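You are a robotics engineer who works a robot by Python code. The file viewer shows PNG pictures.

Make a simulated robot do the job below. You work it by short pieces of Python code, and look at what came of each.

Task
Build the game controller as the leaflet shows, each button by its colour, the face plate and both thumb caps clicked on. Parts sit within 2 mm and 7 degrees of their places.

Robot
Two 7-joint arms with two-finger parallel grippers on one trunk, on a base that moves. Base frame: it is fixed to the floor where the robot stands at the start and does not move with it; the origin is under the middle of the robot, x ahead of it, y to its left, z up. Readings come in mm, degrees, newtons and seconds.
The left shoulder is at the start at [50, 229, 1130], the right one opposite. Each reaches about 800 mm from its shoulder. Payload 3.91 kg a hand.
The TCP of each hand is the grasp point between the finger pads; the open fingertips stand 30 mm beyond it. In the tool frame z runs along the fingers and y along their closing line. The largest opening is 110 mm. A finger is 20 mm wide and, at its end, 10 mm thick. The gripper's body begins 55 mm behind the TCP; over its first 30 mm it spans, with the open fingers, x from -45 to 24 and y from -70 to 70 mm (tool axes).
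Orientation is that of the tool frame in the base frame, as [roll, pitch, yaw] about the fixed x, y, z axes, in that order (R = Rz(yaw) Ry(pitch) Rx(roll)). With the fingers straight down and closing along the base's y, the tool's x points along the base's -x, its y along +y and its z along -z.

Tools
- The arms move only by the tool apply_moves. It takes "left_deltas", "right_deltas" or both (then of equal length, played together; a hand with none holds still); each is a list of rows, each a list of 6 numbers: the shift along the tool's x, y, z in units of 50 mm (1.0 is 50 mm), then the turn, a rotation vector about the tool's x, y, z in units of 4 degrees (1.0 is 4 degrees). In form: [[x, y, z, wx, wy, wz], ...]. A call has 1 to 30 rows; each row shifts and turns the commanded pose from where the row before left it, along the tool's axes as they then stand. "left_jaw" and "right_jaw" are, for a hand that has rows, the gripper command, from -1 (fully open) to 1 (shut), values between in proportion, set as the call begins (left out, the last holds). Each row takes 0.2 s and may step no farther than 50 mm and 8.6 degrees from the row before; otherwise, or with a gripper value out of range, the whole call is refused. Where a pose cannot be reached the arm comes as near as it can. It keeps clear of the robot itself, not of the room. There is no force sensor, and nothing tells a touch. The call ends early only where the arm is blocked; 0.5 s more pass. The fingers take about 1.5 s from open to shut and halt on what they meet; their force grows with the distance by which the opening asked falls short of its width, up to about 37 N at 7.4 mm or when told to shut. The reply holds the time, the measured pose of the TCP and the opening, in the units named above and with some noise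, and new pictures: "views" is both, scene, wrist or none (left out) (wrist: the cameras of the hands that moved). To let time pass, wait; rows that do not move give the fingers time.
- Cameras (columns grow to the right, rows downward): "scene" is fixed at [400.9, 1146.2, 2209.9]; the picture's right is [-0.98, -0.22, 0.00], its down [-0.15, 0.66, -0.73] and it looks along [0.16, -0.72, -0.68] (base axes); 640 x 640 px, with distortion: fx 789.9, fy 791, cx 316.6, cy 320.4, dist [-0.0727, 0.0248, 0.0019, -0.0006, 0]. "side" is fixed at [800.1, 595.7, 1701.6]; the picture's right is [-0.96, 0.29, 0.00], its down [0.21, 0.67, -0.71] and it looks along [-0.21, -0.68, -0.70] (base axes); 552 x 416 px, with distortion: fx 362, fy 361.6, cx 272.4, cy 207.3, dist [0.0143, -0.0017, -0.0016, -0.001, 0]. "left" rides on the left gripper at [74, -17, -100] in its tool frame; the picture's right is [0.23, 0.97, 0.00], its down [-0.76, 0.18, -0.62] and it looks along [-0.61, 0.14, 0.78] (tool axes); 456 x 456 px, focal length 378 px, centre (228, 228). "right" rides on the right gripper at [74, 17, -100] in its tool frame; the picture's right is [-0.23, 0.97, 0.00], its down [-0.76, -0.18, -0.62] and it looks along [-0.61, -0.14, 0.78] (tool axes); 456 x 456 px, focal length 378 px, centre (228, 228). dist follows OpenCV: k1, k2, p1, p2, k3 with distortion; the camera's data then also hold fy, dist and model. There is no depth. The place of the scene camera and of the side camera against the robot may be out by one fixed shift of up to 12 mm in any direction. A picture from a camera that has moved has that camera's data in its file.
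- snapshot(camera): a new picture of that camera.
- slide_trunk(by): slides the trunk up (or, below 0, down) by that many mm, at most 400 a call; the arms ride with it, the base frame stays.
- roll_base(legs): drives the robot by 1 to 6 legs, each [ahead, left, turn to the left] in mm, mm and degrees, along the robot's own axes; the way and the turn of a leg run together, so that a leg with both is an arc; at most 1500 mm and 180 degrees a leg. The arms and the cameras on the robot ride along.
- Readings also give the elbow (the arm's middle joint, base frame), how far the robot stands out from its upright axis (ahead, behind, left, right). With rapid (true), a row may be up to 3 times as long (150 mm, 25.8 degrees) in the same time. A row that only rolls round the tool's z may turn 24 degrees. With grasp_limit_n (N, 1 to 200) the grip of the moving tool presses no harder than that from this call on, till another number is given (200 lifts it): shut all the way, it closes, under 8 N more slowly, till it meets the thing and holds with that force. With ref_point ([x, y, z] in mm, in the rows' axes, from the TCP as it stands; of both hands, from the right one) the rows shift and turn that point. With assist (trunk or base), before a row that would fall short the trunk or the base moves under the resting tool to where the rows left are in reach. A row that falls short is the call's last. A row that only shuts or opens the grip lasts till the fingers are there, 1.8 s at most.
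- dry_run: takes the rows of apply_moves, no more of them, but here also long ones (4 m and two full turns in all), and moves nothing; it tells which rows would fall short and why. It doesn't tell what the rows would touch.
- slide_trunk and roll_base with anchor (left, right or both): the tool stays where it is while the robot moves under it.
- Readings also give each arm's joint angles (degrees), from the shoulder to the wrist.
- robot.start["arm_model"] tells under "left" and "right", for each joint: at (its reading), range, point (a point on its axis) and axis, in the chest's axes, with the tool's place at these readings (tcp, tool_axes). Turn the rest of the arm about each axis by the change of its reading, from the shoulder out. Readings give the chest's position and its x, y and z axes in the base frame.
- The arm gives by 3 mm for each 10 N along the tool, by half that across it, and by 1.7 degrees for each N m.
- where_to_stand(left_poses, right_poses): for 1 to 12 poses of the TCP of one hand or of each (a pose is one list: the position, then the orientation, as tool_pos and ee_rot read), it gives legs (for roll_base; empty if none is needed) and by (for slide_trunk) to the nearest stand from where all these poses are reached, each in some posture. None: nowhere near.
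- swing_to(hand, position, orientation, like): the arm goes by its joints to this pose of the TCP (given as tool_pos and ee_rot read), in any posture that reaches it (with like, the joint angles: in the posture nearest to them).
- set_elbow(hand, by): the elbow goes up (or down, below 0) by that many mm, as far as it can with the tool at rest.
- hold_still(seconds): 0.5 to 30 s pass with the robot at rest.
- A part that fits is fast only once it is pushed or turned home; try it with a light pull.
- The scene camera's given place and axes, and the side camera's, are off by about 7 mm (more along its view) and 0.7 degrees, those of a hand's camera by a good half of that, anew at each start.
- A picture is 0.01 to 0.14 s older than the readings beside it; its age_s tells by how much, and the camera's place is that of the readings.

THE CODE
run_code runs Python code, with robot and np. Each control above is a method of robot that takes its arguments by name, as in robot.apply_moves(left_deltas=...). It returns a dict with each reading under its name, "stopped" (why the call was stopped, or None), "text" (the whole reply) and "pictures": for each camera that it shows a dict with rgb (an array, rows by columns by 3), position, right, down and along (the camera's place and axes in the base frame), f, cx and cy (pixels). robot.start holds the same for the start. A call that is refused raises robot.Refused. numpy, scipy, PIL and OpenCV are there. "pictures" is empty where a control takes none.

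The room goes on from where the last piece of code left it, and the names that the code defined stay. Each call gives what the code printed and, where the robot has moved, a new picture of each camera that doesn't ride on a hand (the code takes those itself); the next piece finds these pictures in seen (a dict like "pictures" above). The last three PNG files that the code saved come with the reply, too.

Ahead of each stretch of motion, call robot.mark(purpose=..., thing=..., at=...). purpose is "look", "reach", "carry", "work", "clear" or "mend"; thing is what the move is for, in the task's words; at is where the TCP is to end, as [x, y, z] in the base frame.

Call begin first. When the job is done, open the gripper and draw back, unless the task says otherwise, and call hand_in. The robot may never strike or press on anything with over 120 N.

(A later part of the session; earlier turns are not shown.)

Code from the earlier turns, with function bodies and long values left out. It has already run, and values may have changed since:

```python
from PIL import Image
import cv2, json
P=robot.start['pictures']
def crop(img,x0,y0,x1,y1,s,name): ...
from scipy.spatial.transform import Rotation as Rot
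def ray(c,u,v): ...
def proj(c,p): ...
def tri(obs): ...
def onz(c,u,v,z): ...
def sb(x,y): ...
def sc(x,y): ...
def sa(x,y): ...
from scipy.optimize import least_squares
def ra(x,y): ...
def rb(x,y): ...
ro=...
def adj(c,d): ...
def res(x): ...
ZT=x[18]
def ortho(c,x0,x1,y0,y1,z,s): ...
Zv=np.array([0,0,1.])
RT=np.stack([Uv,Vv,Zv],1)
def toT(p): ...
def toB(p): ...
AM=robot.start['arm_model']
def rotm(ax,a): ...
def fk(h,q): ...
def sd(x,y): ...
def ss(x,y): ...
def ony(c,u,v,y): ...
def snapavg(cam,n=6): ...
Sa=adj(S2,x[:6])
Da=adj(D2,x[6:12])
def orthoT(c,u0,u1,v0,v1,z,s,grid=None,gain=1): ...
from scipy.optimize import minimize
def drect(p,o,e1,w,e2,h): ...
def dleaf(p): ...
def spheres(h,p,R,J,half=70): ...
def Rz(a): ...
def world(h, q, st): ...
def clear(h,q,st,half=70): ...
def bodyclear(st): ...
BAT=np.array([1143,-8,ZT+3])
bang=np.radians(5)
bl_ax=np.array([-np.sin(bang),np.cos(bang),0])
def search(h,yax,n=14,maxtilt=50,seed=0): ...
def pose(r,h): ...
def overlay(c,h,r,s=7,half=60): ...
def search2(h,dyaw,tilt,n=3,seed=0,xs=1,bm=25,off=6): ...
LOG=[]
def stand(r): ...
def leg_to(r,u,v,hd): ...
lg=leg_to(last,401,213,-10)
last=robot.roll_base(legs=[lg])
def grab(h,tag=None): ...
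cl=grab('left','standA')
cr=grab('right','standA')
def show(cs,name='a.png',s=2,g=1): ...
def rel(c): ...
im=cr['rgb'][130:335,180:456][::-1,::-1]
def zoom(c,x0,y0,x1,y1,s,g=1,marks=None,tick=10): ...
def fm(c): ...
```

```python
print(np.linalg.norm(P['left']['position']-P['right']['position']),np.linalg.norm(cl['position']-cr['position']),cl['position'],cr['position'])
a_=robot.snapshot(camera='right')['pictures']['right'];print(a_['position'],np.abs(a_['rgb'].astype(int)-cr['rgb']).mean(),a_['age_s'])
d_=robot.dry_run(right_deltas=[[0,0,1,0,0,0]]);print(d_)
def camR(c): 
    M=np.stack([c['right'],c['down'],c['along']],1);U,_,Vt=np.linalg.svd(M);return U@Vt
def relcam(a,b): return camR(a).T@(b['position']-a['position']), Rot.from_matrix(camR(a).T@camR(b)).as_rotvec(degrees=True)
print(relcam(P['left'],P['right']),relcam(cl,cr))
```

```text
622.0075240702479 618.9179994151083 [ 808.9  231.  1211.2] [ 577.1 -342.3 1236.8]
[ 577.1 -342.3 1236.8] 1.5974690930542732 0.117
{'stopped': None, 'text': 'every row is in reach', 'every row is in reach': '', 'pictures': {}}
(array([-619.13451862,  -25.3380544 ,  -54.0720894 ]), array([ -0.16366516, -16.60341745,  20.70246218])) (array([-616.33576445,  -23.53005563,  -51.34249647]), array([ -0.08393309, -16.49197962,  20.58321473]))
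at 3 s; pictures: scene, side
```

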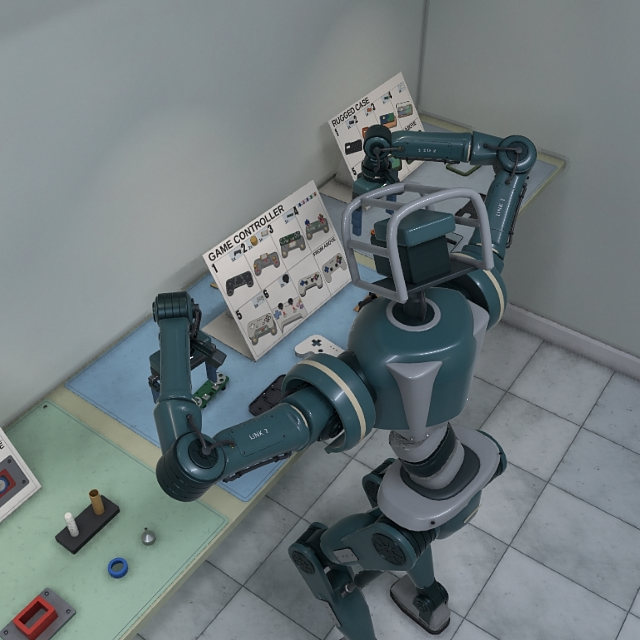

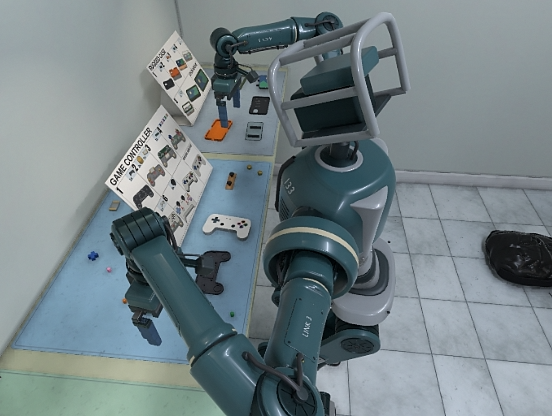

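```python
from scipy.ndimage import map_coordinates, gaussian_filter
F=378.5
def nomHE(h):
    s=1 if h=='right' else -1
    t=np.array([73.8,17.0*s,-100.3]); M=np.array([[-0.228*s,-0.761,-0.6073],[0.9736,-0.1784*s,-0.1422*s],[0,-0.6237,0.7817]])
    U,_,Vt=np.linalg.svd(M); return t,U@Vt
HEd={'left':np.zeros(6),'right':np.zeros(6)}
def HE(h,d=None):
    d=HEd[h] if d is None else d; t,R=nomHE(h); return t+d[:3],Rot.from_rotvec(np.radians(d[3:6])).as_matrix()@R
def tcam(h,d=None):
    t,R=HE(h,d); return {'position':t,'right':R[:,0],'down':R[:,1],'along':R[:,2],'f':F,'cx':227.5,'cy':227.5}
def edgepts(img,uv,nrm,rng=3.0,sig=.6,sign=0):
    g=img.astype(np.float32)
    if g.ndim==2: g=g[...,None]
    g=np.stack([gaussian_filter(g[...,k],sig) for k in range(g.shape[2])],-1)
    ts=np.arange(-rng,rng+.01,.125); out=[];st=[]
    Q=uv[:,None,:]+ts[None,:,None]*nrm[:,None,:]
    pr=np.stack([map_coordinates(g[...,k],[Q[...,1],Q[...,0]],order=3,mode='nearest') for k in range(g.shape[2])],-1)
    gr=np.gradient(pr,axis=1)*8
    m=np.linalg.norm(gr,axis=2) if sign==0 else sign*gr.mean(2)
    i=m.argmax(1); ok=(i>0)&(i<len(ts)-1)
    return uv+ts[i][:,None]*nrm, m.max(1)*ok
def finger_obs(c,d,rng=3,zmin=-5):
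    h=c['hand'];cam=tcam(h,d);w=c['w'];obs=[]
    for sy in(-1,1):
        for a,b,n in(([-8,30],[8,30],10),([-10,28],[-10,zmin],14)):
            A=np.array([a[0],sy*w/2,a[1]]);B=np.array([b[0],sy*w/2,b[1]])
            uv=proj(cam,A+np.linspace(0,1,n)[:,None]*(B-A)); t=uv[-1]-uv[0];t/=np.linalg.norm(t)
            e,st=edgepts(c['rgb'],uv,np.tile([-t[1],t[0]],(n,1)),rng)
            obs.append((sy,a,b,e[st>8]))
    return obs
def linres(cam,A,B,e):
    q=proj(cam,[A,B]);t=q[1]-q[0];t/=np.linalg.norm(t); return (e-q[0])@np.array([-t[1],t[0]])
cor={'left':[(87.2,113.8),(87.3,160.5),(371.3,176.7),(351.3,213.5)],'right':[(85.2,182.8),(106.8,221.8),(387.8,118),(385.8,166)]}
FO={}
for h in('left','right'):
    cs=[c for c in LOG if c['hand']==h]; w=110
    Xc=[[10,-w/2,30],[-10,-w/2,30],[10,w/2,30],[-10,w/2,30]]
    s=least_squares(lambda d:np.r_[(proj(tcam(h,d),Xc)-cor[h]).ravel()/.5,d[:3]/2.5,d[3:]/.25],np.zeros(6)); print(h,s.x.round(2),s.fun[:8].round(1)*.5)
    d=s.x
    for c in cs: c['w']=110.
    ob=sum([finger_obs(c,d) for c in cs],[]); FO[h]=ob
    def rs(z):
        cam=tcam(h,z[:6]);r=[]
        for sy,a,b,e in ob: r+=list(linres(cam,[a[0]*(1+z[6]/10),sy*w/2,a[1]],[b[0]*(1+z[6]/10),sy*w/2,b[1]],e)/.8)
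        return np.r_[r,(proj(cam,np.array(Xc)*[1+z[6]/10,1,1])-cor[h]).ravel()/.5,z[:3]/2.5,z[3:6]/.25,z[6]/.3]
    s=least_squares(rs,np.r_[d,0],loss='soft_l1'); print(s.x.round(2),np.std(s.fun)*.8,np.sqrt(np.diag(np.linalg.inv(s.jac.T@s.jac))).round(2)); HEd[h]=s.x[:6]
    for sy,a,b,e in ob[:4]: print(linres(tcam(h),[a[0],sy*w/2,a[1]],[b[0],sy*w/2,b[1]],e).round(1))
```

```text
left [-1.06 -1.1   0.07  0.19 -0.24 -0.12] [ 0.3  -0.75 -0.    1.15  0.55 -1.35 -1.    1.15]
[-1.61 -1.26 -0.1   0.12 -0.05 -0.1  -0.48] 0.49266039123146266 [0.42 0.56 0.3  0.15 0.19 0.14 0.11]
[ 0.3 -0.2  0.  -0.1  0.   0.  -0.1  0.   0.   0. ]
[ 0.7  0.3  0.5  0.8  0.8  0.2  0.7  0.8  0.2  0.4  0.7  0.1 -0.8  0.8]
[ 0.1 -0.1 -0.   0.1 -0.2 -0.   0.1 -0.   0.   0.1]
[-0.9 -0.9 -0.8 -0.9 -0.8 -0.9 -0.9 -0.9 -0.9 -0.8 -0.8 -1.  -1.  -0.9]
right [-2.33 -2.92  8.43 -0.15 -0.22  0.1 ] [-0.15 -1.    0.75  0.75 -0.5  -1.35 -0.    1.7 ]
[-2.56 -2.59  8.38 -0.04 -0.15  0.13 -0.48] 0.38400246163147655 [0.42 0.48 0.3  0.14 0.21 0.13 0.09]
[ 0.1  0.1  0.1  0.1  0.   0.1  0.1 -0.  -0.   0.1]
[0.8 0.8 0.8 0.9 1.  1.  1.  0.9 0.9 0.9 0.7 0.8 0.8 1. ]
[-0.2 -0.2 -0.2  0.   0.2  0.   0.1 -0.1 -0.1 -0.2]
[-0.6 -0.8 -0.6 -0.8 -0.7 -0.8 -0.8 -0.8 -0.7 -0.7 -0.5 -0.9 -0.8 -0.6]
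at 3 s; pictures: none, as the robot has not moved
```

```python
READ=[robot.start,last]
def fkpose(r,h,chest=None):
    p,R,J,A=fk(h,r[h+'_joint angles']); C=np.array(r['chest axes']).T; U,_,Vt=np.linalg.svd(C);C=U@Vt
    return RT.T@(C@p+np.array(r['chest position'])),RT.T@C@R
def rdpose(r,h):
    p,R=pose(r,h); return RT.T@p,RT.T@R
def campose(c):
    t,R=nomHE(c['hand']); Rt=camR(c)@R.T; return RT.T@(np.array(c['position'])-Rt@t),RT.T@Rt
def Rtool(psi,tilt=0,roll=0):
    # psi: azimuth of -x(tool); tilt>0: fingers lean toward psi
    return Rz(psi)@rotm([0,1,0],np.radians(-tilt))@rotm([1,0,0],np.radians(roll))@np.diag([-1.,1,-1])
def ang(R):
    M=R@np.diag([-1.,1,-1]); a=Rot.from_matrix(M).as_euler('ZYX',degrees=True); return np.array([a[0],-a[1],a[2]])
def meanpose(ps,w=None):
    return np.average([p for p,R in ps],0,w),Rot.from_matrix([R for p,R in ps]).mean(w).as_matrix()
for h,c in(('left',cl),('right',cr)):
    for nm,q in(('fk',fkpose(last,h)),('rd',rdpose(last,h)),('cam',campose(c))): print(h,nm,q[0].round(1),ang(q[1]).round(2))
CMD={h:meanpose([fkpose(last,h),rdpose(last,h),campose(c)],[2,1,.5]) for h,c in(('left',cl),('right',cr))}
def path(p0,R0,wps,step=40,rstep=7,rnd=25,ease=True):
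    ps=[np.array(p0,float)]+[np.array(w[0],float) for w in wps];Rs=[R0]+[w[1] for w in wps]
    dense=[];
    for i in range(len(wps)):
        rv=Rot.from_matrix(Rs[i].T@Rs[i+1]).as_rotvec(); L=np.linalg.norm(ps[i+1]-ps[i]); c=max(L,np.degrees(np.linalg.norm(rv))*step/rstep); n=max(2,int(c))
        for t in np.arange(n)/n: dense.append((ps[i]+t*(ps[i+1]-ps[i]),Rs[i]@Rot.from_rotvec(rv*t).as_matrix()))
    dense.append((ps[-1],Rs[-1]))
    Pp=np.array([d[0] for d in dense]);Q=Rot.from_matrix([d[1] for d in dense]).as_quat()
    for i in range(1,len(Q)):
        if Q[i]@Q[i-1]<0:Q[i]*=-1
    if len(wps)>1 and rnd>0:
        Ps=Pp.copy();Qs=Q.copy()
        for i in range(len(Pp)):
            k=min(rnd,i,len(Pp)-1-i);Ps[i]=Pp[i-k:i+k+1].mean(0);Qs[i]=Q[i-k:i+k+1].mean(0)
        Pp,Q=Ps,Qs
    RR=Rot.from_quat(Q); ds=np.maximum(np.linalg.norm(np.diff(Pp,axis=0),axis=1),(RR[:-1].inv()*RR[1:]).magnitude()*180/np.pi*step/rstep)+1e-9
    s_=np.r_[0,np.cumsum(ds)];L=s_[-1]
    n=int(np.ceil(L/step))
    w=np.ones(max(n,1))
    if ease and L>step*.6:
        n=max(2,int(np.ceil(L/step+1.2))); w=np.ones(n); w[0]=.55; w[-1]=.35
        if n>3:w[-2]=.8
    t=np.cumsum(w)/w.sum()*L
    out=[]
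    for tt in t:
        pp=np.array([np.interp(tt,s_,Pp[:,k]) for k in range(3)]);qq=np.array([np.interp(tt,s_,Q[:,k]) for k in range(4)])
        out.append((pp,Rot.from_quat(qq).as_matrix()))
    return out
def rows_of(p,R,ps):
    rows=[]
    for q,Rq in ps:
        rows.append([float(v) for v in np.r_[R.T@(q-p)/50,Rot.from_matrix(R.T@Rq).as_rotvec(degrees=True)/4].round(5)]);p,R=q,Rq
    return rows
def jaw(w): return float(np.clip(1-w/55,-1,1))
def report(h):
    c=CMD[h]
    print('t',last['time_s'],'stopped',last['stopped'],'w',last[h+'_gripper_width'],'q',last[h+'_joint angles'],'chest',toT(last['chest position']).round(1))
    print('  cmd',c[0].round(1),ang(c[1]).round(2),*[f"| {nm}-cmd {(q[0]-c[0]).round(1)} {(ang(q[1])-ang(c[1])).round(2)}" for nm,q in(('fk',fkpose(last,h)),('rd',rdpose(last,h)))])
def go(h,wps,w=None,dry=False,lim=None,pre=0,post=0,**kw):
    global last
    ps=path(*CMD[h],wps,**kw) if wps else []
    ps=[CMD[h]]*pre+ps; ps=ps+[ps[-1] if ps else CMD[h]]*post
    rows=rows_of(*CMD[h],ps)
    if dry: print(len(rows),robot.dry_run(**{h+'_deltas':rows})['text']); return
    a={h+'_deltas':rows}
    if w is not None: a[h+'_jaw']=jaw(w)
    if lim is not None: a['grasp_limit_n']=lim
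    last=robot.apply_moves(**a); READ.append(last); CMD[h]=ps[-1]; report(h); return last
def grab(h,tag=None,n=4):
    c=snapavg(h,n); c['hand']=h; c['r']=last; c['w']=last[h+'_gripper_width']; c['tag']=tag; c['cmd']=CMD[h]; c['tool']=pose(last,h)
    c['est']=meanpose([fkpose(last,h),rdpose(last,h),campose(c)],[2,1,.5]); LOG.append(c); return c
for c in LOG:
    c['r']=robot.start if c['tag']=='start' else last
    c['est']=meanpose([fkpose(c['r'],c['hand']),rdpose(c['r'],c['hand']),campose(c)],[2,1,.5])
def camT(c,pose_=None):
    p,R=pose_ if pose_ is not None else c.get('fit',c['est']); t,Rc=HE(c['hand']); Rw=R@Rc
    return {'position':p+R@t,'right':Rw[:,0],'down':Rw[:,1],'along':Rw[:,2],'f':F,'cx':227.5,'cy':227.5,'rgb':c['rgb']}
r0=[c for c in LOG if c['hand']=='right']
for nm,a,b in(('m1',ro['m1'],(102.4,47.5)),('cap1',ro['cap1'],(178.5,82.5)),('cap2',ro['cap2'],(223.8,64)),('leaf',ro['leaf_br'],(177,155.5))): print(nm,tri([(camT(r0[0]),*a),(camT(r0[1]),*b)]))
print(onz(camT(r0[0]),*ro['m2'],815))
go('right',[([657,-228,900],Rtool(-35))],dry=True)
```

```text
left fk [ 737.4  523.4 1111.3] [-8.52 -0.01 -0.04]
left rd [ 739.4  524.6 1110.3] [-8.5 -0.   0. ]
left cam [ 738.9  523.1 1110.9] [-8.52 -0.02 -0.01]
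right fk [ 731.6 -130.8 1136.2] [-8.66  0.   -0.11]
right rd [ 732.6 -130.2 1135.8] [-8.6 -0.  -0.2]
right cam [ 733.9 -129.1 1136.6] [-8.53  0.07 -0.07]
m1 (array([ 708.10708922, -262.2784124 ,  806.36346623]), [0.6, 0.6])
cap1 (array([ 767.33221987, -203.66627068,  814.72546317]), [0.2, 0.2])
cap2 (array([ 768.22787741, -151.68810481,  813.86092389]), [0.1, 0.1])
leaf (array([ 848.69764965, -247.57468981,  805.67170376]), [0.0, 0.0])
[ 657.67557756 -227.64720443  815.        ]
8 every row is in reach
at 3 s; pictures: scene, side
```

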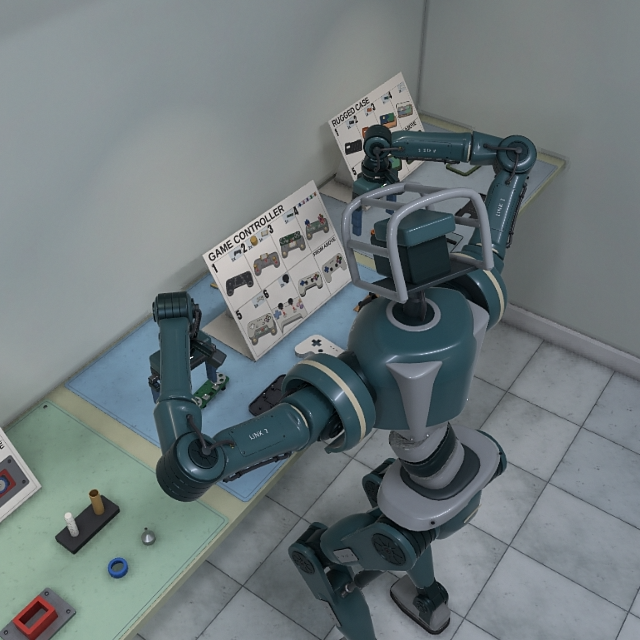

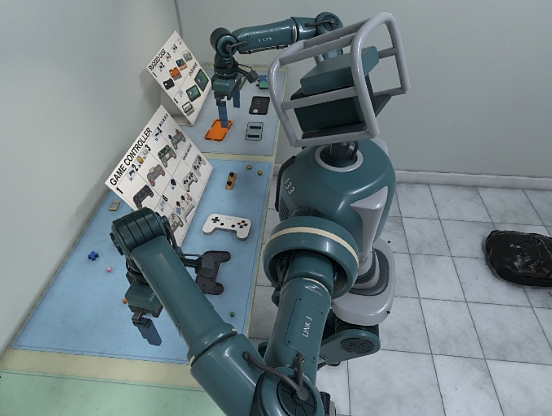

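```python
def mark(purpose,thing,p): robot.mark(purpose=purpose,thing=thing,at=[round(float(v),1) for v in toB(p)])
mark('reach','motor',[662,-228,838])
go('right',[([662,-228,885],Rtool(-35))],w=40)
c1=grab('right','hover m2'); show([c1],s=2.5)
```

```text
t 5.3 stopped None w 40.5 q [-19.3, 77.2, 16.1, 122.3, -101.9, 93.2, -125.4] chest [ 403.8  221.6 1129.1]
  cmd [ 662. -228.  885.] [-35.  -0.   0.] | fk-cmd [-1.  -1.3  1.6] [-0.06 -0.11  0.29] | rd-cmd [ 1.  -0.9  2.1] [-0.2 -0.   0.3]
at 5 s; pictures: scene, side, a.png
```

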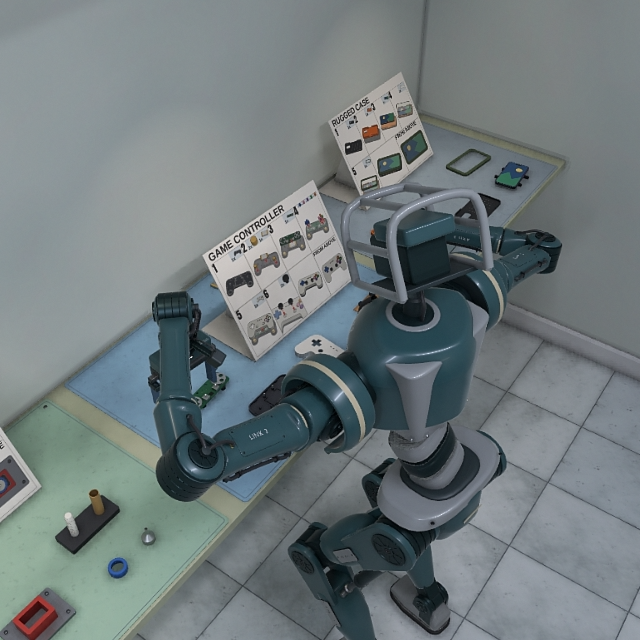

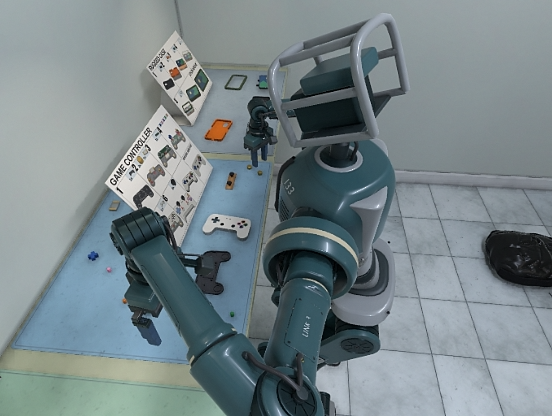

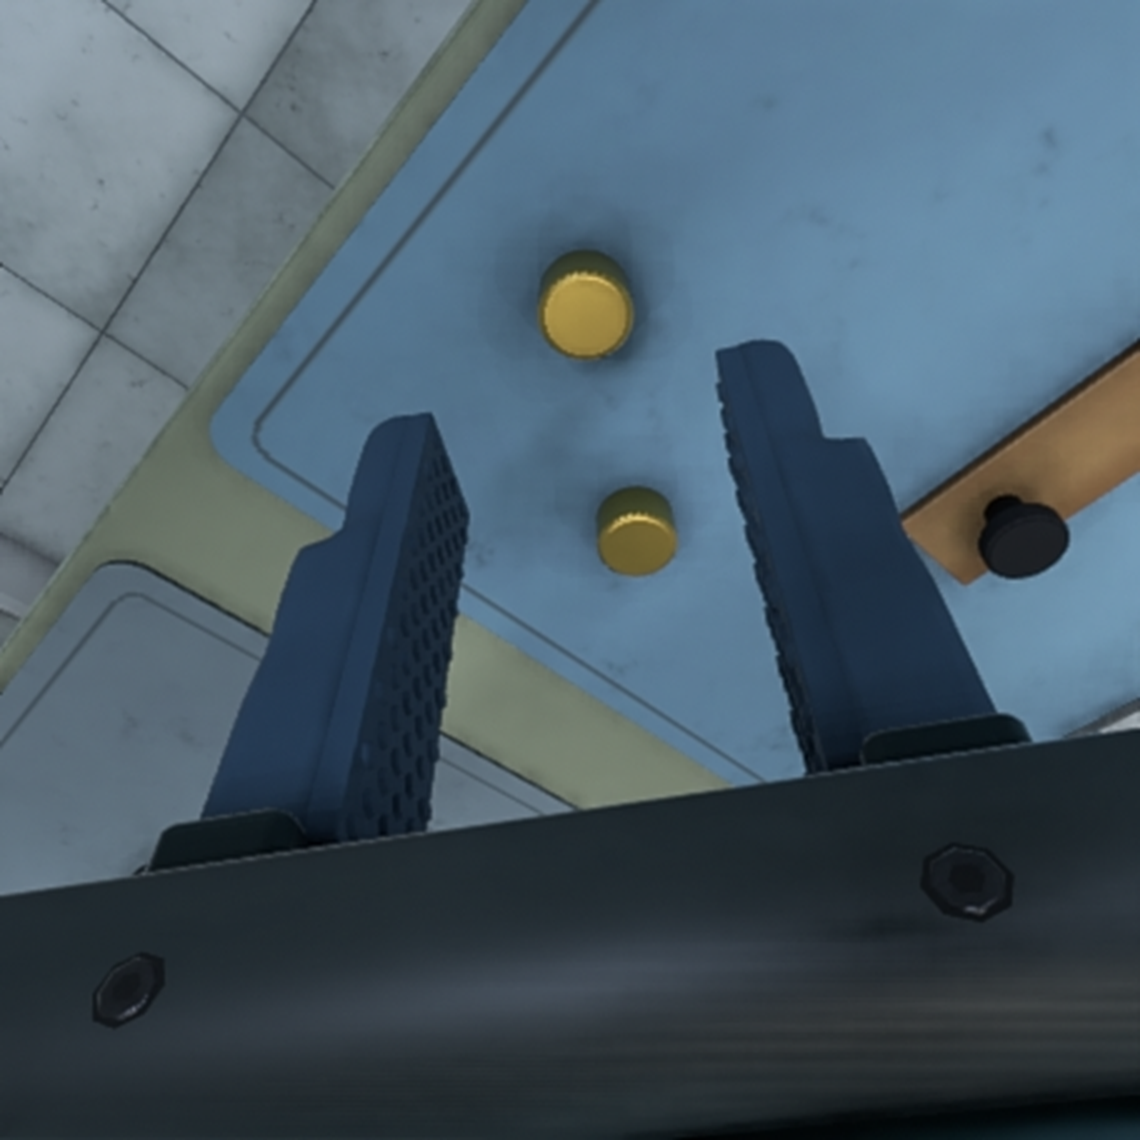

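```python
from scipy.spatial import ConvexHull
def circ(c,r,n=72):
    a=np.arange(n)*2*np.pi/n; return np.array(c,float)+np.stack([r*np.cos(a),r*np.sin(a),0*a],1)
def hull(cam,pts3):
    q=proj(cam,pts3); return q[ConvexHull(q).vertices]
def resample(poly,step=1.5):
    q=np.vstack([poly,poly[:1]]); s_=np.r_[0,np.cumsum(np.linalg.norm(np.diff(q,axis=0),axis=1))]
    t=np.arange(0,s_[-1],step); uv=np.stack([np.interp(t,s_,q[:,k]) for k in(0,1)],1)
    tg=np.roll(uv,-1,0)-np.roll(uv,1,0); tg/=np.linalg.norm(tg,axis=1)[:,None]
    return uv,np.stack([tg[:,1],-tg[:,0]],1)
def sdist(poly,e):
    a=poly;b=np.roll(poly,-1,0);t=b-a;t/=np.linalg.norm(t,axis=1)[:,None]+1e-12;n=np.stack([t[:,1],-t[:,0]],1)
    return (((e[:,None]-a[None])*n[None]).sum(2)).max(1)
def cyl(u,v,z0,r,hh,bev=.8): return np.vstack([circ([u,v,z0],r-bev*.5),circ([u,v,z0+bev],r),circ([u,v,z0+hh-bev],r),circ([u,v,z0+hh],r-bev)])
def pert(ps,d): return ps[0]+d[:3],Rot.from_rotvec(np.radians(d[3:6])).as_matrix()@ps[1]
def yel(img): img=img.astype(np.float32); return (img[...,0]+img[...,1])/2-img[...,2]
def chroma(img): img=img.astype(np.float32); return 200*((img[...,0]+img[...,1])/2-img[...,2])/(img.sum(2)/3+20)
views=[r0[0],r0[1],c1]
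init={(0,0):(111.2,204),(0,1):(135.2,179),(1,0):(102.6,47.3),(2,0):(254.3,212.3),(2,1):(234.2,121.5)}
m1p,_=tri([(camT(views[i]),*init[(i,0)]) for i in range(3)]);m2p,_2=tri([(camT(views[i]),*init[(i,1)]) for i in(0,2)]);print(m1p,_,m2p,_2)
z=np.r_[m1p[:2],m2p[:2],m1p[2]-5,9,10,np.zeros(18)]
for it in range(3):
    ob=[]
    for (i,k) in init:
        cam=camT(views[i],pert(views[i]['est'],z[7+6*i:13+6*i])); po=hull(cam,cyl(*z[2*k:2*k+2],*z[4:7]))
        if it==0: po=po-po.mean(0)+init[(i,k)]
        uv,n=resample(po); e,st=edgepts(views[i]['rgb'],uv,n,3 if it==0 else 1.5); ob.append((i,k,e[st>4]))
    def rs(z):
        r=[]
        for i,k,e in ob: r+=list(sdist(hull(camT(views[i],pert(views[i]['est'],z[7+6*i:13+6*i])),cyl(*z[2*k:2*k+2],*z[4:7])),e)/.5)
        return np.r_[r,z[7:]/np.tile([.6,.6,.6,.08,.08,.08],3)]
    s=least_squares(rs,z,loss='soft_l1');z=s.x;print(z.round(2),np.std(s.fun)*.5)
print(np.sqrt(np.diag(np.linalg.inv(s.jac.T@s.jac)))[:7].round(2))
zm=z.copy(); c1['fit']=pert(c1['est'],z[19:25])
Image.fromarray(np.hstack([zoom(c1,205,90,265,155,10,1.3,np.vstack([e for i,k,e in ob if i==2])),zoom(c1,225,180,285,245,10,1.3,resample(hull(camT(c1),cyl(*z[:2],*z[4:7])))[0])])).save('a.png')
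ct=tcam('right');fmk=proj(ct,[[xx,sy*20,zz] for xx in(-9.5,9.5) for sy in(-1,1) for zz in(30,20,10)])
Image.fromarray(zoom(c1,140,120,340,230,7,1.5,fmk)).save('b.png')
```

```text
[ 708.25404188 -261.9889132   805.82092268] [0.2, 0.8, 0.6] [ 663.72148597 -229.35525022  805.06889211] [0.2, 0.2]
[ 703.98 -259.79  660.78 -228.39  806.39    8.01   12.42    0.79    0.24   -0.      0.04   -0.04    0.03   -2.62    0.44    0.56    0.04    0.12   -0.03    0.11   -2.02   -0.55    0.03    0.02
    0.  ] 0.8626774038766906
[ 707.04 -260.74  662.45 -228.41  801.3     8.45   12.3     0.09    0.56   -0.07    0.04   -0.01    0.01   -0.28   -0.08    0.18   -0.01    0.04   -0.01    0.17   -0.4    -0.11    0.11    0.05
    0.03] 0.6065296991735283
[ 706.97 -260.78  662.39 -228.49  801.71    8.61   11.63    0.13    0.36   -0.13    0.04   -0.01    0.01   -0.28    0.02    0.27   -0.      0.03   -0.01    0.13   -0.4    -0.13    0.07    0.05
    0.01] 0.496115016953827
[0.74 0.68 0.56 0.58 1.27 0.07 0.28]
at 5 s; pictures: a.png, b.png
```

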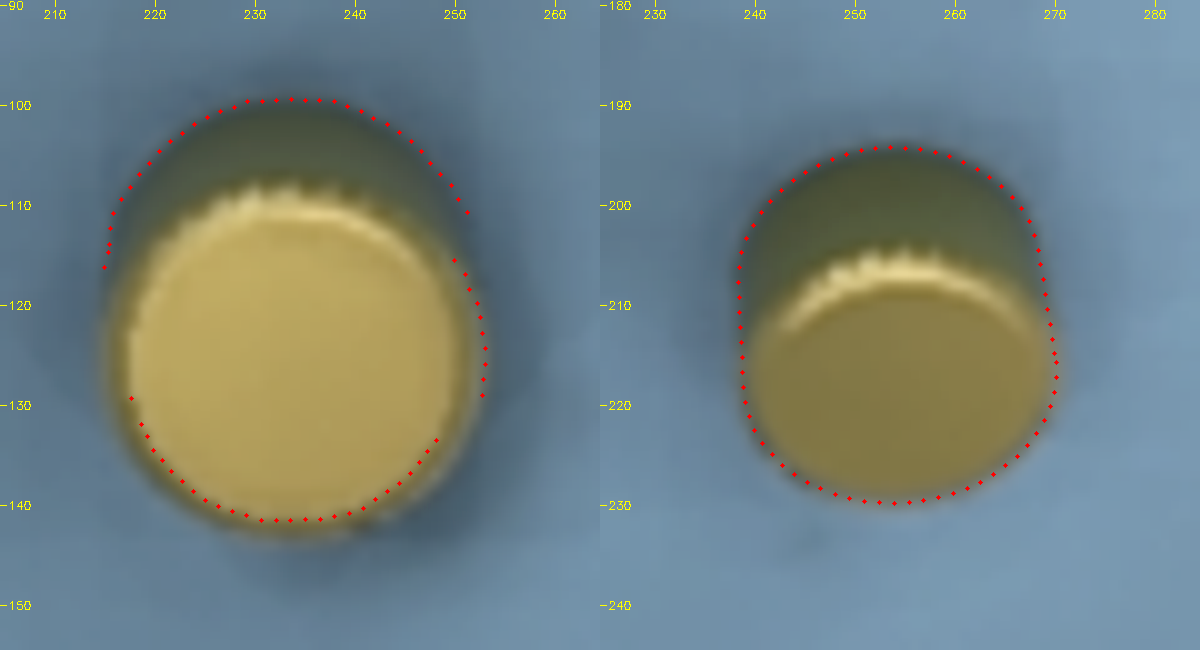

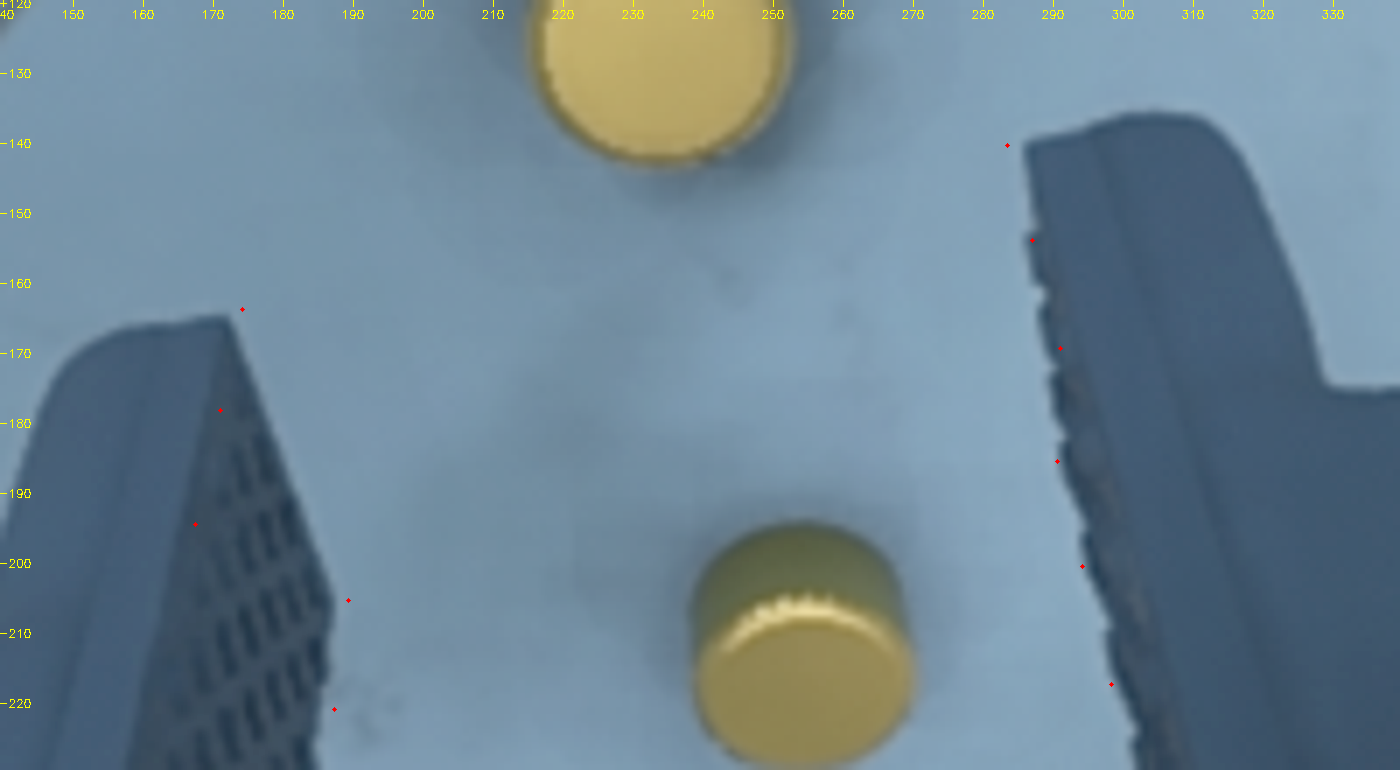

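```python
FING={'left':[],'right':[]}   # (w, sigma, [(sy,a,b,edge points)], corners)
def tip_obs(c,w,rng=3,sides=(-1,1),po=.6):
    cam=tcam(c['hand']);ob=[]
    for sy in sides:
        y=sy*(w/2+po)
        # tip edge of the pad face, only if that face is seen
        if (cam['position'][1]-y)*(-sy)>8:
            uv=proj(cam,[[xx,y,30] for xx in np.linspace(-7.5,7.5,10)]);t=uv[-1]-uv[0];t/=np.linalg.norm(t)
            e,st=edgepts(c['rgb'],uv,np.tile([-t[1],t[0]],(10,1)),rng);ob.append((sy,[-8,30],[8,30],e[st>6]))
    return ob
for h in FING: FING[h].append((110.,.1,[o for o in FO[h] if o[1][1]==30],[([10,-1],cor[h][0]),([-10,-1],cor[h][1]),([10,1],cor[h][2]),([-10,1],cor[h][3])]))
FING['right'].append((40.3,.3,tip_obs(c1,40.5),[([10,-1],(172.2,164.6)),([-10,-1],(187.4,205.8)),([10,1],(285.9,140.0))]))
def fres(h,d,g,dw):
    cam=tcam(h,d);r=[]
    for (w,sg,ob,cs),dd in zip(FING[h],dw):
        y=(w+dd)/2+g[1]
        for sy,a,b,e in ob: r+=list(linres(cam,[a[0],sy*y,30],[b[0],sy*y,30],e)/(.2*np.sqrt(max(len(e),1))))
        for (xx,sy),q in cs: r+=list((proj(cam,[np.sign(xx)*g[0],sy*y,30])[0]-q)/.4)
        r.append(dd/sg)
    return np.array(r)
def hprior(h,d):
    al=nomHE(h)[1][:,2]; a=d[:3]@al; return np.r_[(d[:3]-a*al)/2.5,a/5,d[3:6]/.3]
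def rs(z): return np.r_[fres('left',z[:6],z[12:14],z[14:15]),fres('right',z[6:12],z[12:14],z[15:]),hprior('left',z[:6]),hprior('right',z[6:12]),(z[13]-.5)/.5]
s=least_squares(rs,np.r_[HEd['left'],HEd['right'],9.5,.6,0,0,0]);print(s.x.round(2),np.sqrt(np.diag(np.linalg.inv(s.jac.T@s.jac))).round(2),s.fun.round(1),sep='\n')
HEd['left'],HEd['right'],FG=s.x[:6],s.x[6:12],s.x[12:14]
z=zm.copy()
for it in range(4):
    ob=[]
    for (i,k) in init:
        cam=camT(views[i],pert(views[i]['est'],z[7+6*i:13+6*i])); po=hull(cam,cyl(*z[2*k:2*k+2],*z[4:7]))
        if it==0: po=po-resample(po)[0].mean(0)+init[(i,k)]
        uv,n=resample(po); e,st=edgepts(views[i]['rgb'][...,2],uv,n,3 if it==0 else 2,sign=1); ob.append((i,k,e[st>3]))
    def rs(z):
        r=[]
        for i,k,e in ob: r+=list(sdist(hull(camT(views[i],pert(views[i]['est'],z[7+6*i:13+6*i])),cyl(*z[2*k:2*k+2],*z[4:7])),e)/.5)
        return np.r_[r,z[7:]/np.tile([.6,.6,.6,.08,.08,.08],3)]
    s=least_squares(rs,z,loss='soft_l1');z=s.x;print(z.round(2),np.std(s.fun)*.5)
zm=z.copy(); c1['fit']=pert(c1['est'],z[19:25])
p_,R_=c1['fit'];print('m2 bottom in tool',R_.T@(np.r_[z[2:5]]-p_), p_,ang(R_))
```

```text
[-0.19 -1.31 -2.31  0.23 -0.11 -0.11 -1.53 -2.64  6.14 -0.15 -0.05  0.12  9.62  0.94 -0.    0.    0.1 ]
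[0.7  0.77 0.68 0.23 0.27 0.14 0.65 0.47 0.65 0.15 0.26 0.1  0.07 0.23 0.1  0.1  0.27]
[ 0.4 -0.4 -0.  -0.2 -0.  -0.  -0.2 -0.  -0.  -0.   0.1 -0.1 -0.1  0.1 -0.3 -0.1  0.1 -0.  -0.   0.2  4.2 -0.2 -0.2 -0.4 -0.2 -0.2 -0.4 -0.2 -0.  -0.1 -0.3 -0.1  0.1 -0.3 -0.3 -0.1 -0.2 -0.2 -0.
  0.8  1.1 -0.  -0.6  0.1 -1.  -0.8  0.1 -0.   0.3  0.3  0.3  0.2  0.   0.2  0.2  0.   0.   0.2 -0.4 -0.4 -0.4 -0.   0.2  0.   0.  -0.2 -0.2 -0.3  0.3  0.1  0.1  0.2  0.   0.   0.2  0.   0.  -0.
 -0.3 -0.  -0.4  0.2  0.4  0.2  0.  -0.2  0.  -0.5  1.2  0.4  0.4 -0.6 -1.4 -0.   0.2  0.8  0.   0.2 -0.  -0.   0.2 -0.2  0.2  0.1 -0.1  0.1 -0.1 -0.  -0.7  0.2 -0.4 -0.3 -0.4  0.3 -0.5 -0.4 -0.3
 -0.4  0.8 -0.4 -0.4  0.9 -0.7  0.5  1.2 -0.5 -0.2  0.4  0.9]
[ 707.19 -261.49  662.08 -229.08  800.93    8.99   11.68   -0.03    0.3     0.23    0.01   -0.03    0.02    0.51    0.1    -0.5     0.02   -0.06    0.01   -0.45   -0.46    0.18   -0.01    0.05
   -0.01] 0.3423233512076292
[ 707.19 -261.48  662.11 -229.06  800.95    9.     11.65   -0.04    0.32    0.23    0.01   -0.03    0.02    0.53    0.08   -0.52    0.02   -0.06    0.02   -0.44   -0.46    0.19   -0.      0.05
   -0.01] 0.35302986221640836
[ 707.16 -261.47  662.09 -229.06  801.01    9.     11.63   -0.03    0.32    0.23    0.01   -0.03    0.02    0.51    0.09   -0.51    0.02   -0.06    0.02   -0.44   -0.47    0.18   -0.      0.05
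   -0.  ] 0.34907595696848004
[ 707.2  -261.49  662.11 -229.07  800.95    9.01   11.62   -0.04    0.32    0.23    0.01   -0.03    0.02    0.53    0.08   -0.51    0.02   -0.06    0.02   -0.44   -0.46    0.18   -0.      0.05
   -0.  ] 0.34873072231373775
m2 bottom in tool [-0.46091775  0.59049223 86.14177838] [ 661.30625501 -229.70497699  887.08528643] [-35.11262644  -0.11135542   0.26327825]
at 5 s; pictures: none, as the robot has not moved
```

```python
ZT=801.0
def cmd_for(h,c,target,Rt):
    # command that brings the real tool to target, given the offset seen in view c
    p,R=c.get('fit',c['est']); pc,Rc=c['cmd']
    return np.array(target,float)+(pc-p), (Rc@R.T)@Rt
go('right',[cmd_for('right',c1,[662.1,-229.1,ZT+35.5],Rtool(-35))])
c2=grab('right','at m2'); 
def fitcyl(c,z0,free,r=9,hh=11.7,ch=2,sign=1,rng=3,sel=None,thr=3,bev=.8,cam=None,draw=False,prof=None):
    z=np.array(z0,float); cam=cam or camT(c); img=c['rgb'][...,ch] if isinstance(ch,int) else (c['rgb'] if ch is None else ch(c['rgb']))
    mk=prof or (lambda z:cyl(*z[:3],r,hh,bev))
    for it in range(4):
        uv,n=resample(hull(cam,mk(z)),1.0); e,st=edgepts(img,uv,n,rng if it<2 else 1.5,sign=sign); ok=st>thr
        if sel is not None: ok&=sel(uv,n)
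        e=e[ok]
        def rs(d):
            zz=z.copy();zz[free]+=d; return sdist(hull(cam,mk(zz)),e)/.4
        s=least_squares(rs,np.zeros(len(free)),loss='soft_l1'); z[free]+=s.x
    return z,np.std(s.fun)*.4,e
z,sd_,e=fitcyl(c2,[662.1,-229.1,ZT],[0,1,2],rng=5);p_,R_=c2['est'];print(z,sd_,R_.T@(z-p_))
z,sd_,e=fitcyl(c2,z*[1,1,0]+[0,0,ZT],[0,1],rng=5);print(z,sd_,R_.T@(z-p_))
Image.fromarray(zoom(c2,140,100,340,240,6,1.3,e)).save('a.png')
```

```text
t 6.3 stopped None w 40.5 q [-15.4, 77.6, 2.1, 120.2, -107.5, 84.4, -124.4] chest [ 403.7  221.6 1129.1]
  cmd [ 662.8 -227.4  834.4] [-34.89   0.11  -0.26] | fk-cmd [-0.2  1.7  1.4] [-0.08  0.16  0.22] | rd-cmd [-0.2  1.9 -0. ] [-0.11  0.09  0.16]
[ 662.49170205 -229.1218322   799.88857987] 0.4850184167876857 [-1.55051679 -2.94937605 35.64147449]
[ 662.08707367 -228.60123994  801.        ] 0.4613444968515972 [-0.92539363 -2.75629822 34.52705216]
at 6 s; pictures: scene, side, a.png
```

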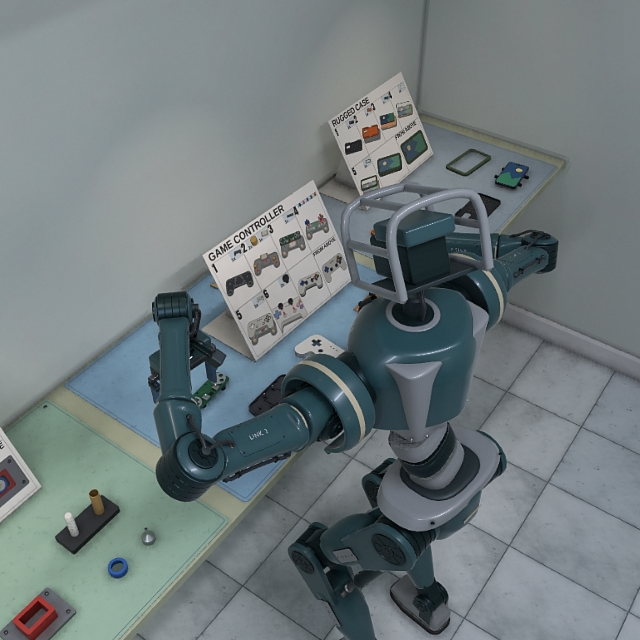

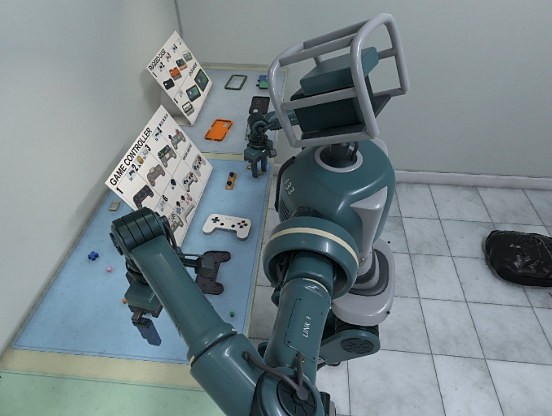

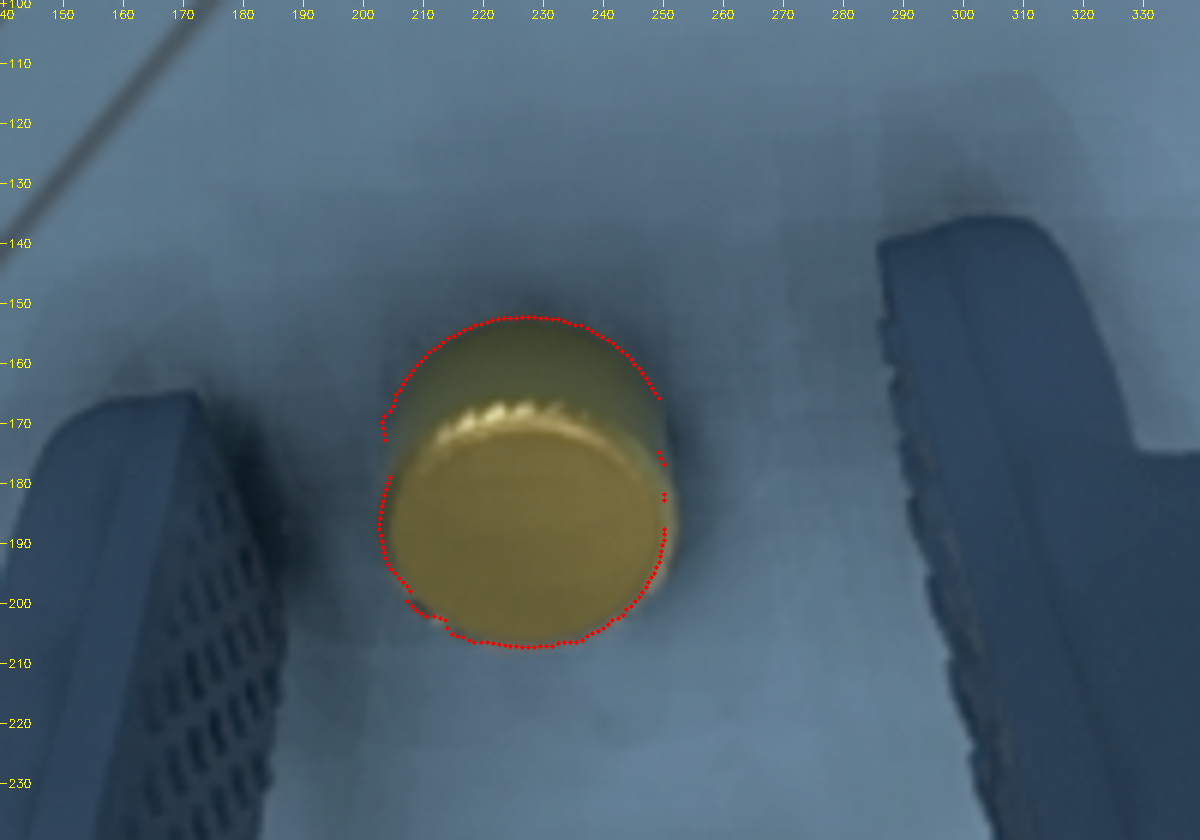

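```python
def nudge(h,d,dR=None):
    p,R=CMD[h]; return (p+R@np.array(d,float),R if dR is None else dR@R)
go('right',[nudge('right',[-1.0,-2.6,0])],w=0,lim=15,post=1)
c3=grab('right','hold m2')
z,sd_,e=fitcyl(c3,[662.1,-229.1,ZT],[0,1],rng=5,sel=lambda uv,n:np.abs(n[:,0])<.7);p_,R_=c3['est'];print(z,sd_,R_.T@(z-p_))
Image.fromarray(zoom(c3,140,100,340,240,6,1.3,e)).save('a.png')
print(last['text'])
```

```text
t 8.0 stopped None w 16.8 q [-16.0, 78.0, 2.5, 119.8, -107.3, 84.2, -124.7] chest [ 403.7  221.6 1129.1]
  cmd [ 662.1 -230.1  834.4] [-34.89   0.11  -0.26] | fk-cmd [-0.2  1.2  1.1] [-0.15  0.07 -0.08] | rd-cmd [1.1 0.9 0.4] [-0.01  0.19 -0.14]
[ 662.87913797 -229.73286715  801.        ] 0.31678334260721086 [-0.60683526 -0.1503601  34.37335138]
time_s: 8.0
left_tool_pos: [882.3, 209.3, 1110.5]
left_ee_rot: [180.0, 0.0, 149.5]
left_gripper_width: 110.5
left_joint angles: [12.5, 110.0, 14.4, 125.4, -57.8, 99.4, -141.5]
left_elbow: [761.3, 482.0, 1243.2]
right_tool_pos: [529.1, -461.0, 834.8]
right_ee_rot: [-179.6, 0.3, 123.1]
right_gripper_width: 16.8
right_joint angles: [-16.0, 78.0, 2.5, 119.8, -107.3, 84.2, -124.7]
right_elbow: [232.7, -431.2, 1064.8]
right joints allow a turn about the tool's z of: [310.0, -50.0]
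trunk travel left (down, up): [-350.0, 153.0]
robot x, y, heading: [456.3, 50.0, -30.4]
stands out: [369.0, 295.0, 591.0, 600.0]
chest position: [457.3, 54.2, 1129.1]
chest axes: [[0.8616, -0.5077, 0.0], [0.5077, 0.8616, 0.0], [0.0, 0.0, 1.0]]
at 8 s; pictures: scene, side, a.png
```

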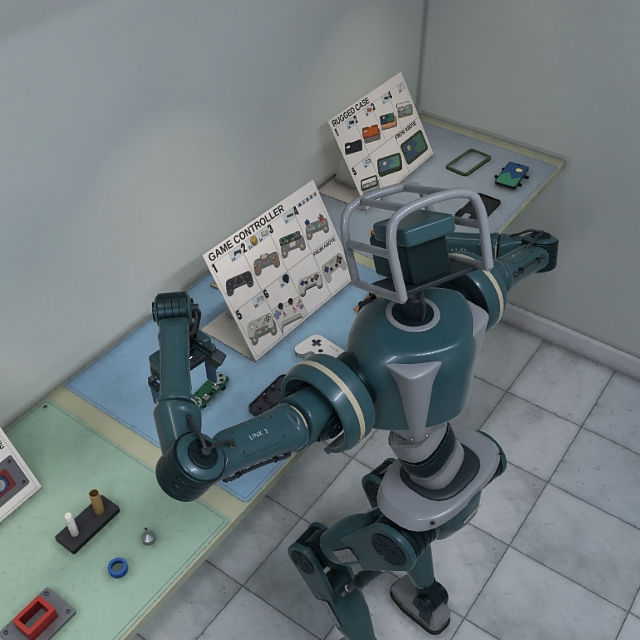

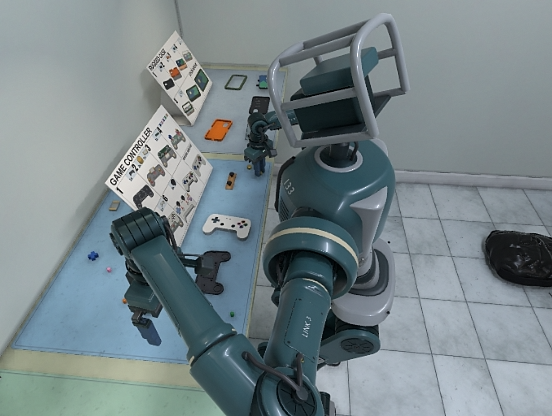

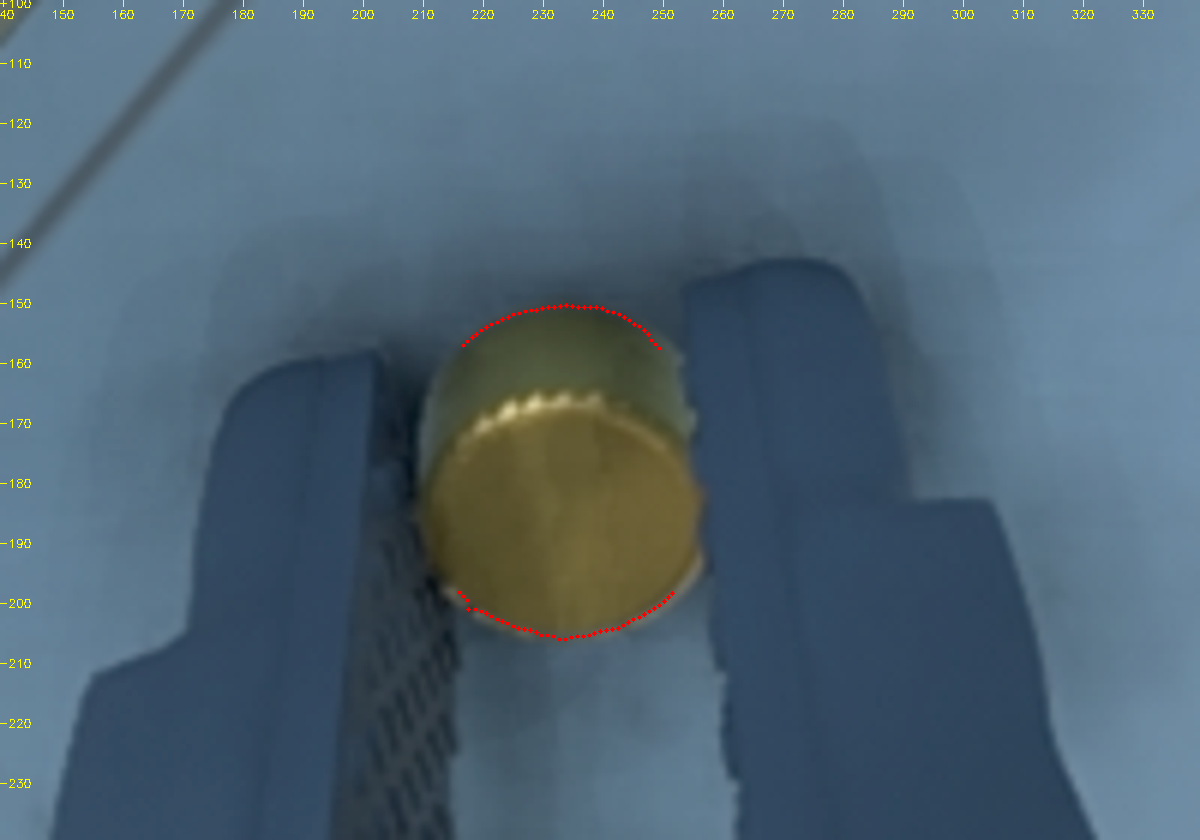

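```python
mark('carry','motor',[726,178,838])
p0=CMD['right'][0]
wp=[([p0[0],p0[1]+5,880],Rtool(-35)),([715,100,890],Rtool(-6)),([726,178,872],Rtool(0))]
go('right',wp)
c4=grab('right','hover seatR'); show([c4],s=2.5,g=1.6)
```

```text
t 11.0 stopped None w 16.8 q [69.2, 15.3, -82.9, 114.5, -108.1, 99.3, -92.1] chest [ 403.3  221.6 1126.6]
  cmd [726. 178. 872.] [ 0. -0.  0.] | fk-cmd [-3.8  1.9  1.6] [0.02 0.25 0.04] | rd-cmd [-2.6  1.7  2.2] [-0.   0.3  0.1]
at 11 s; pictures: scene, side, a.png
```

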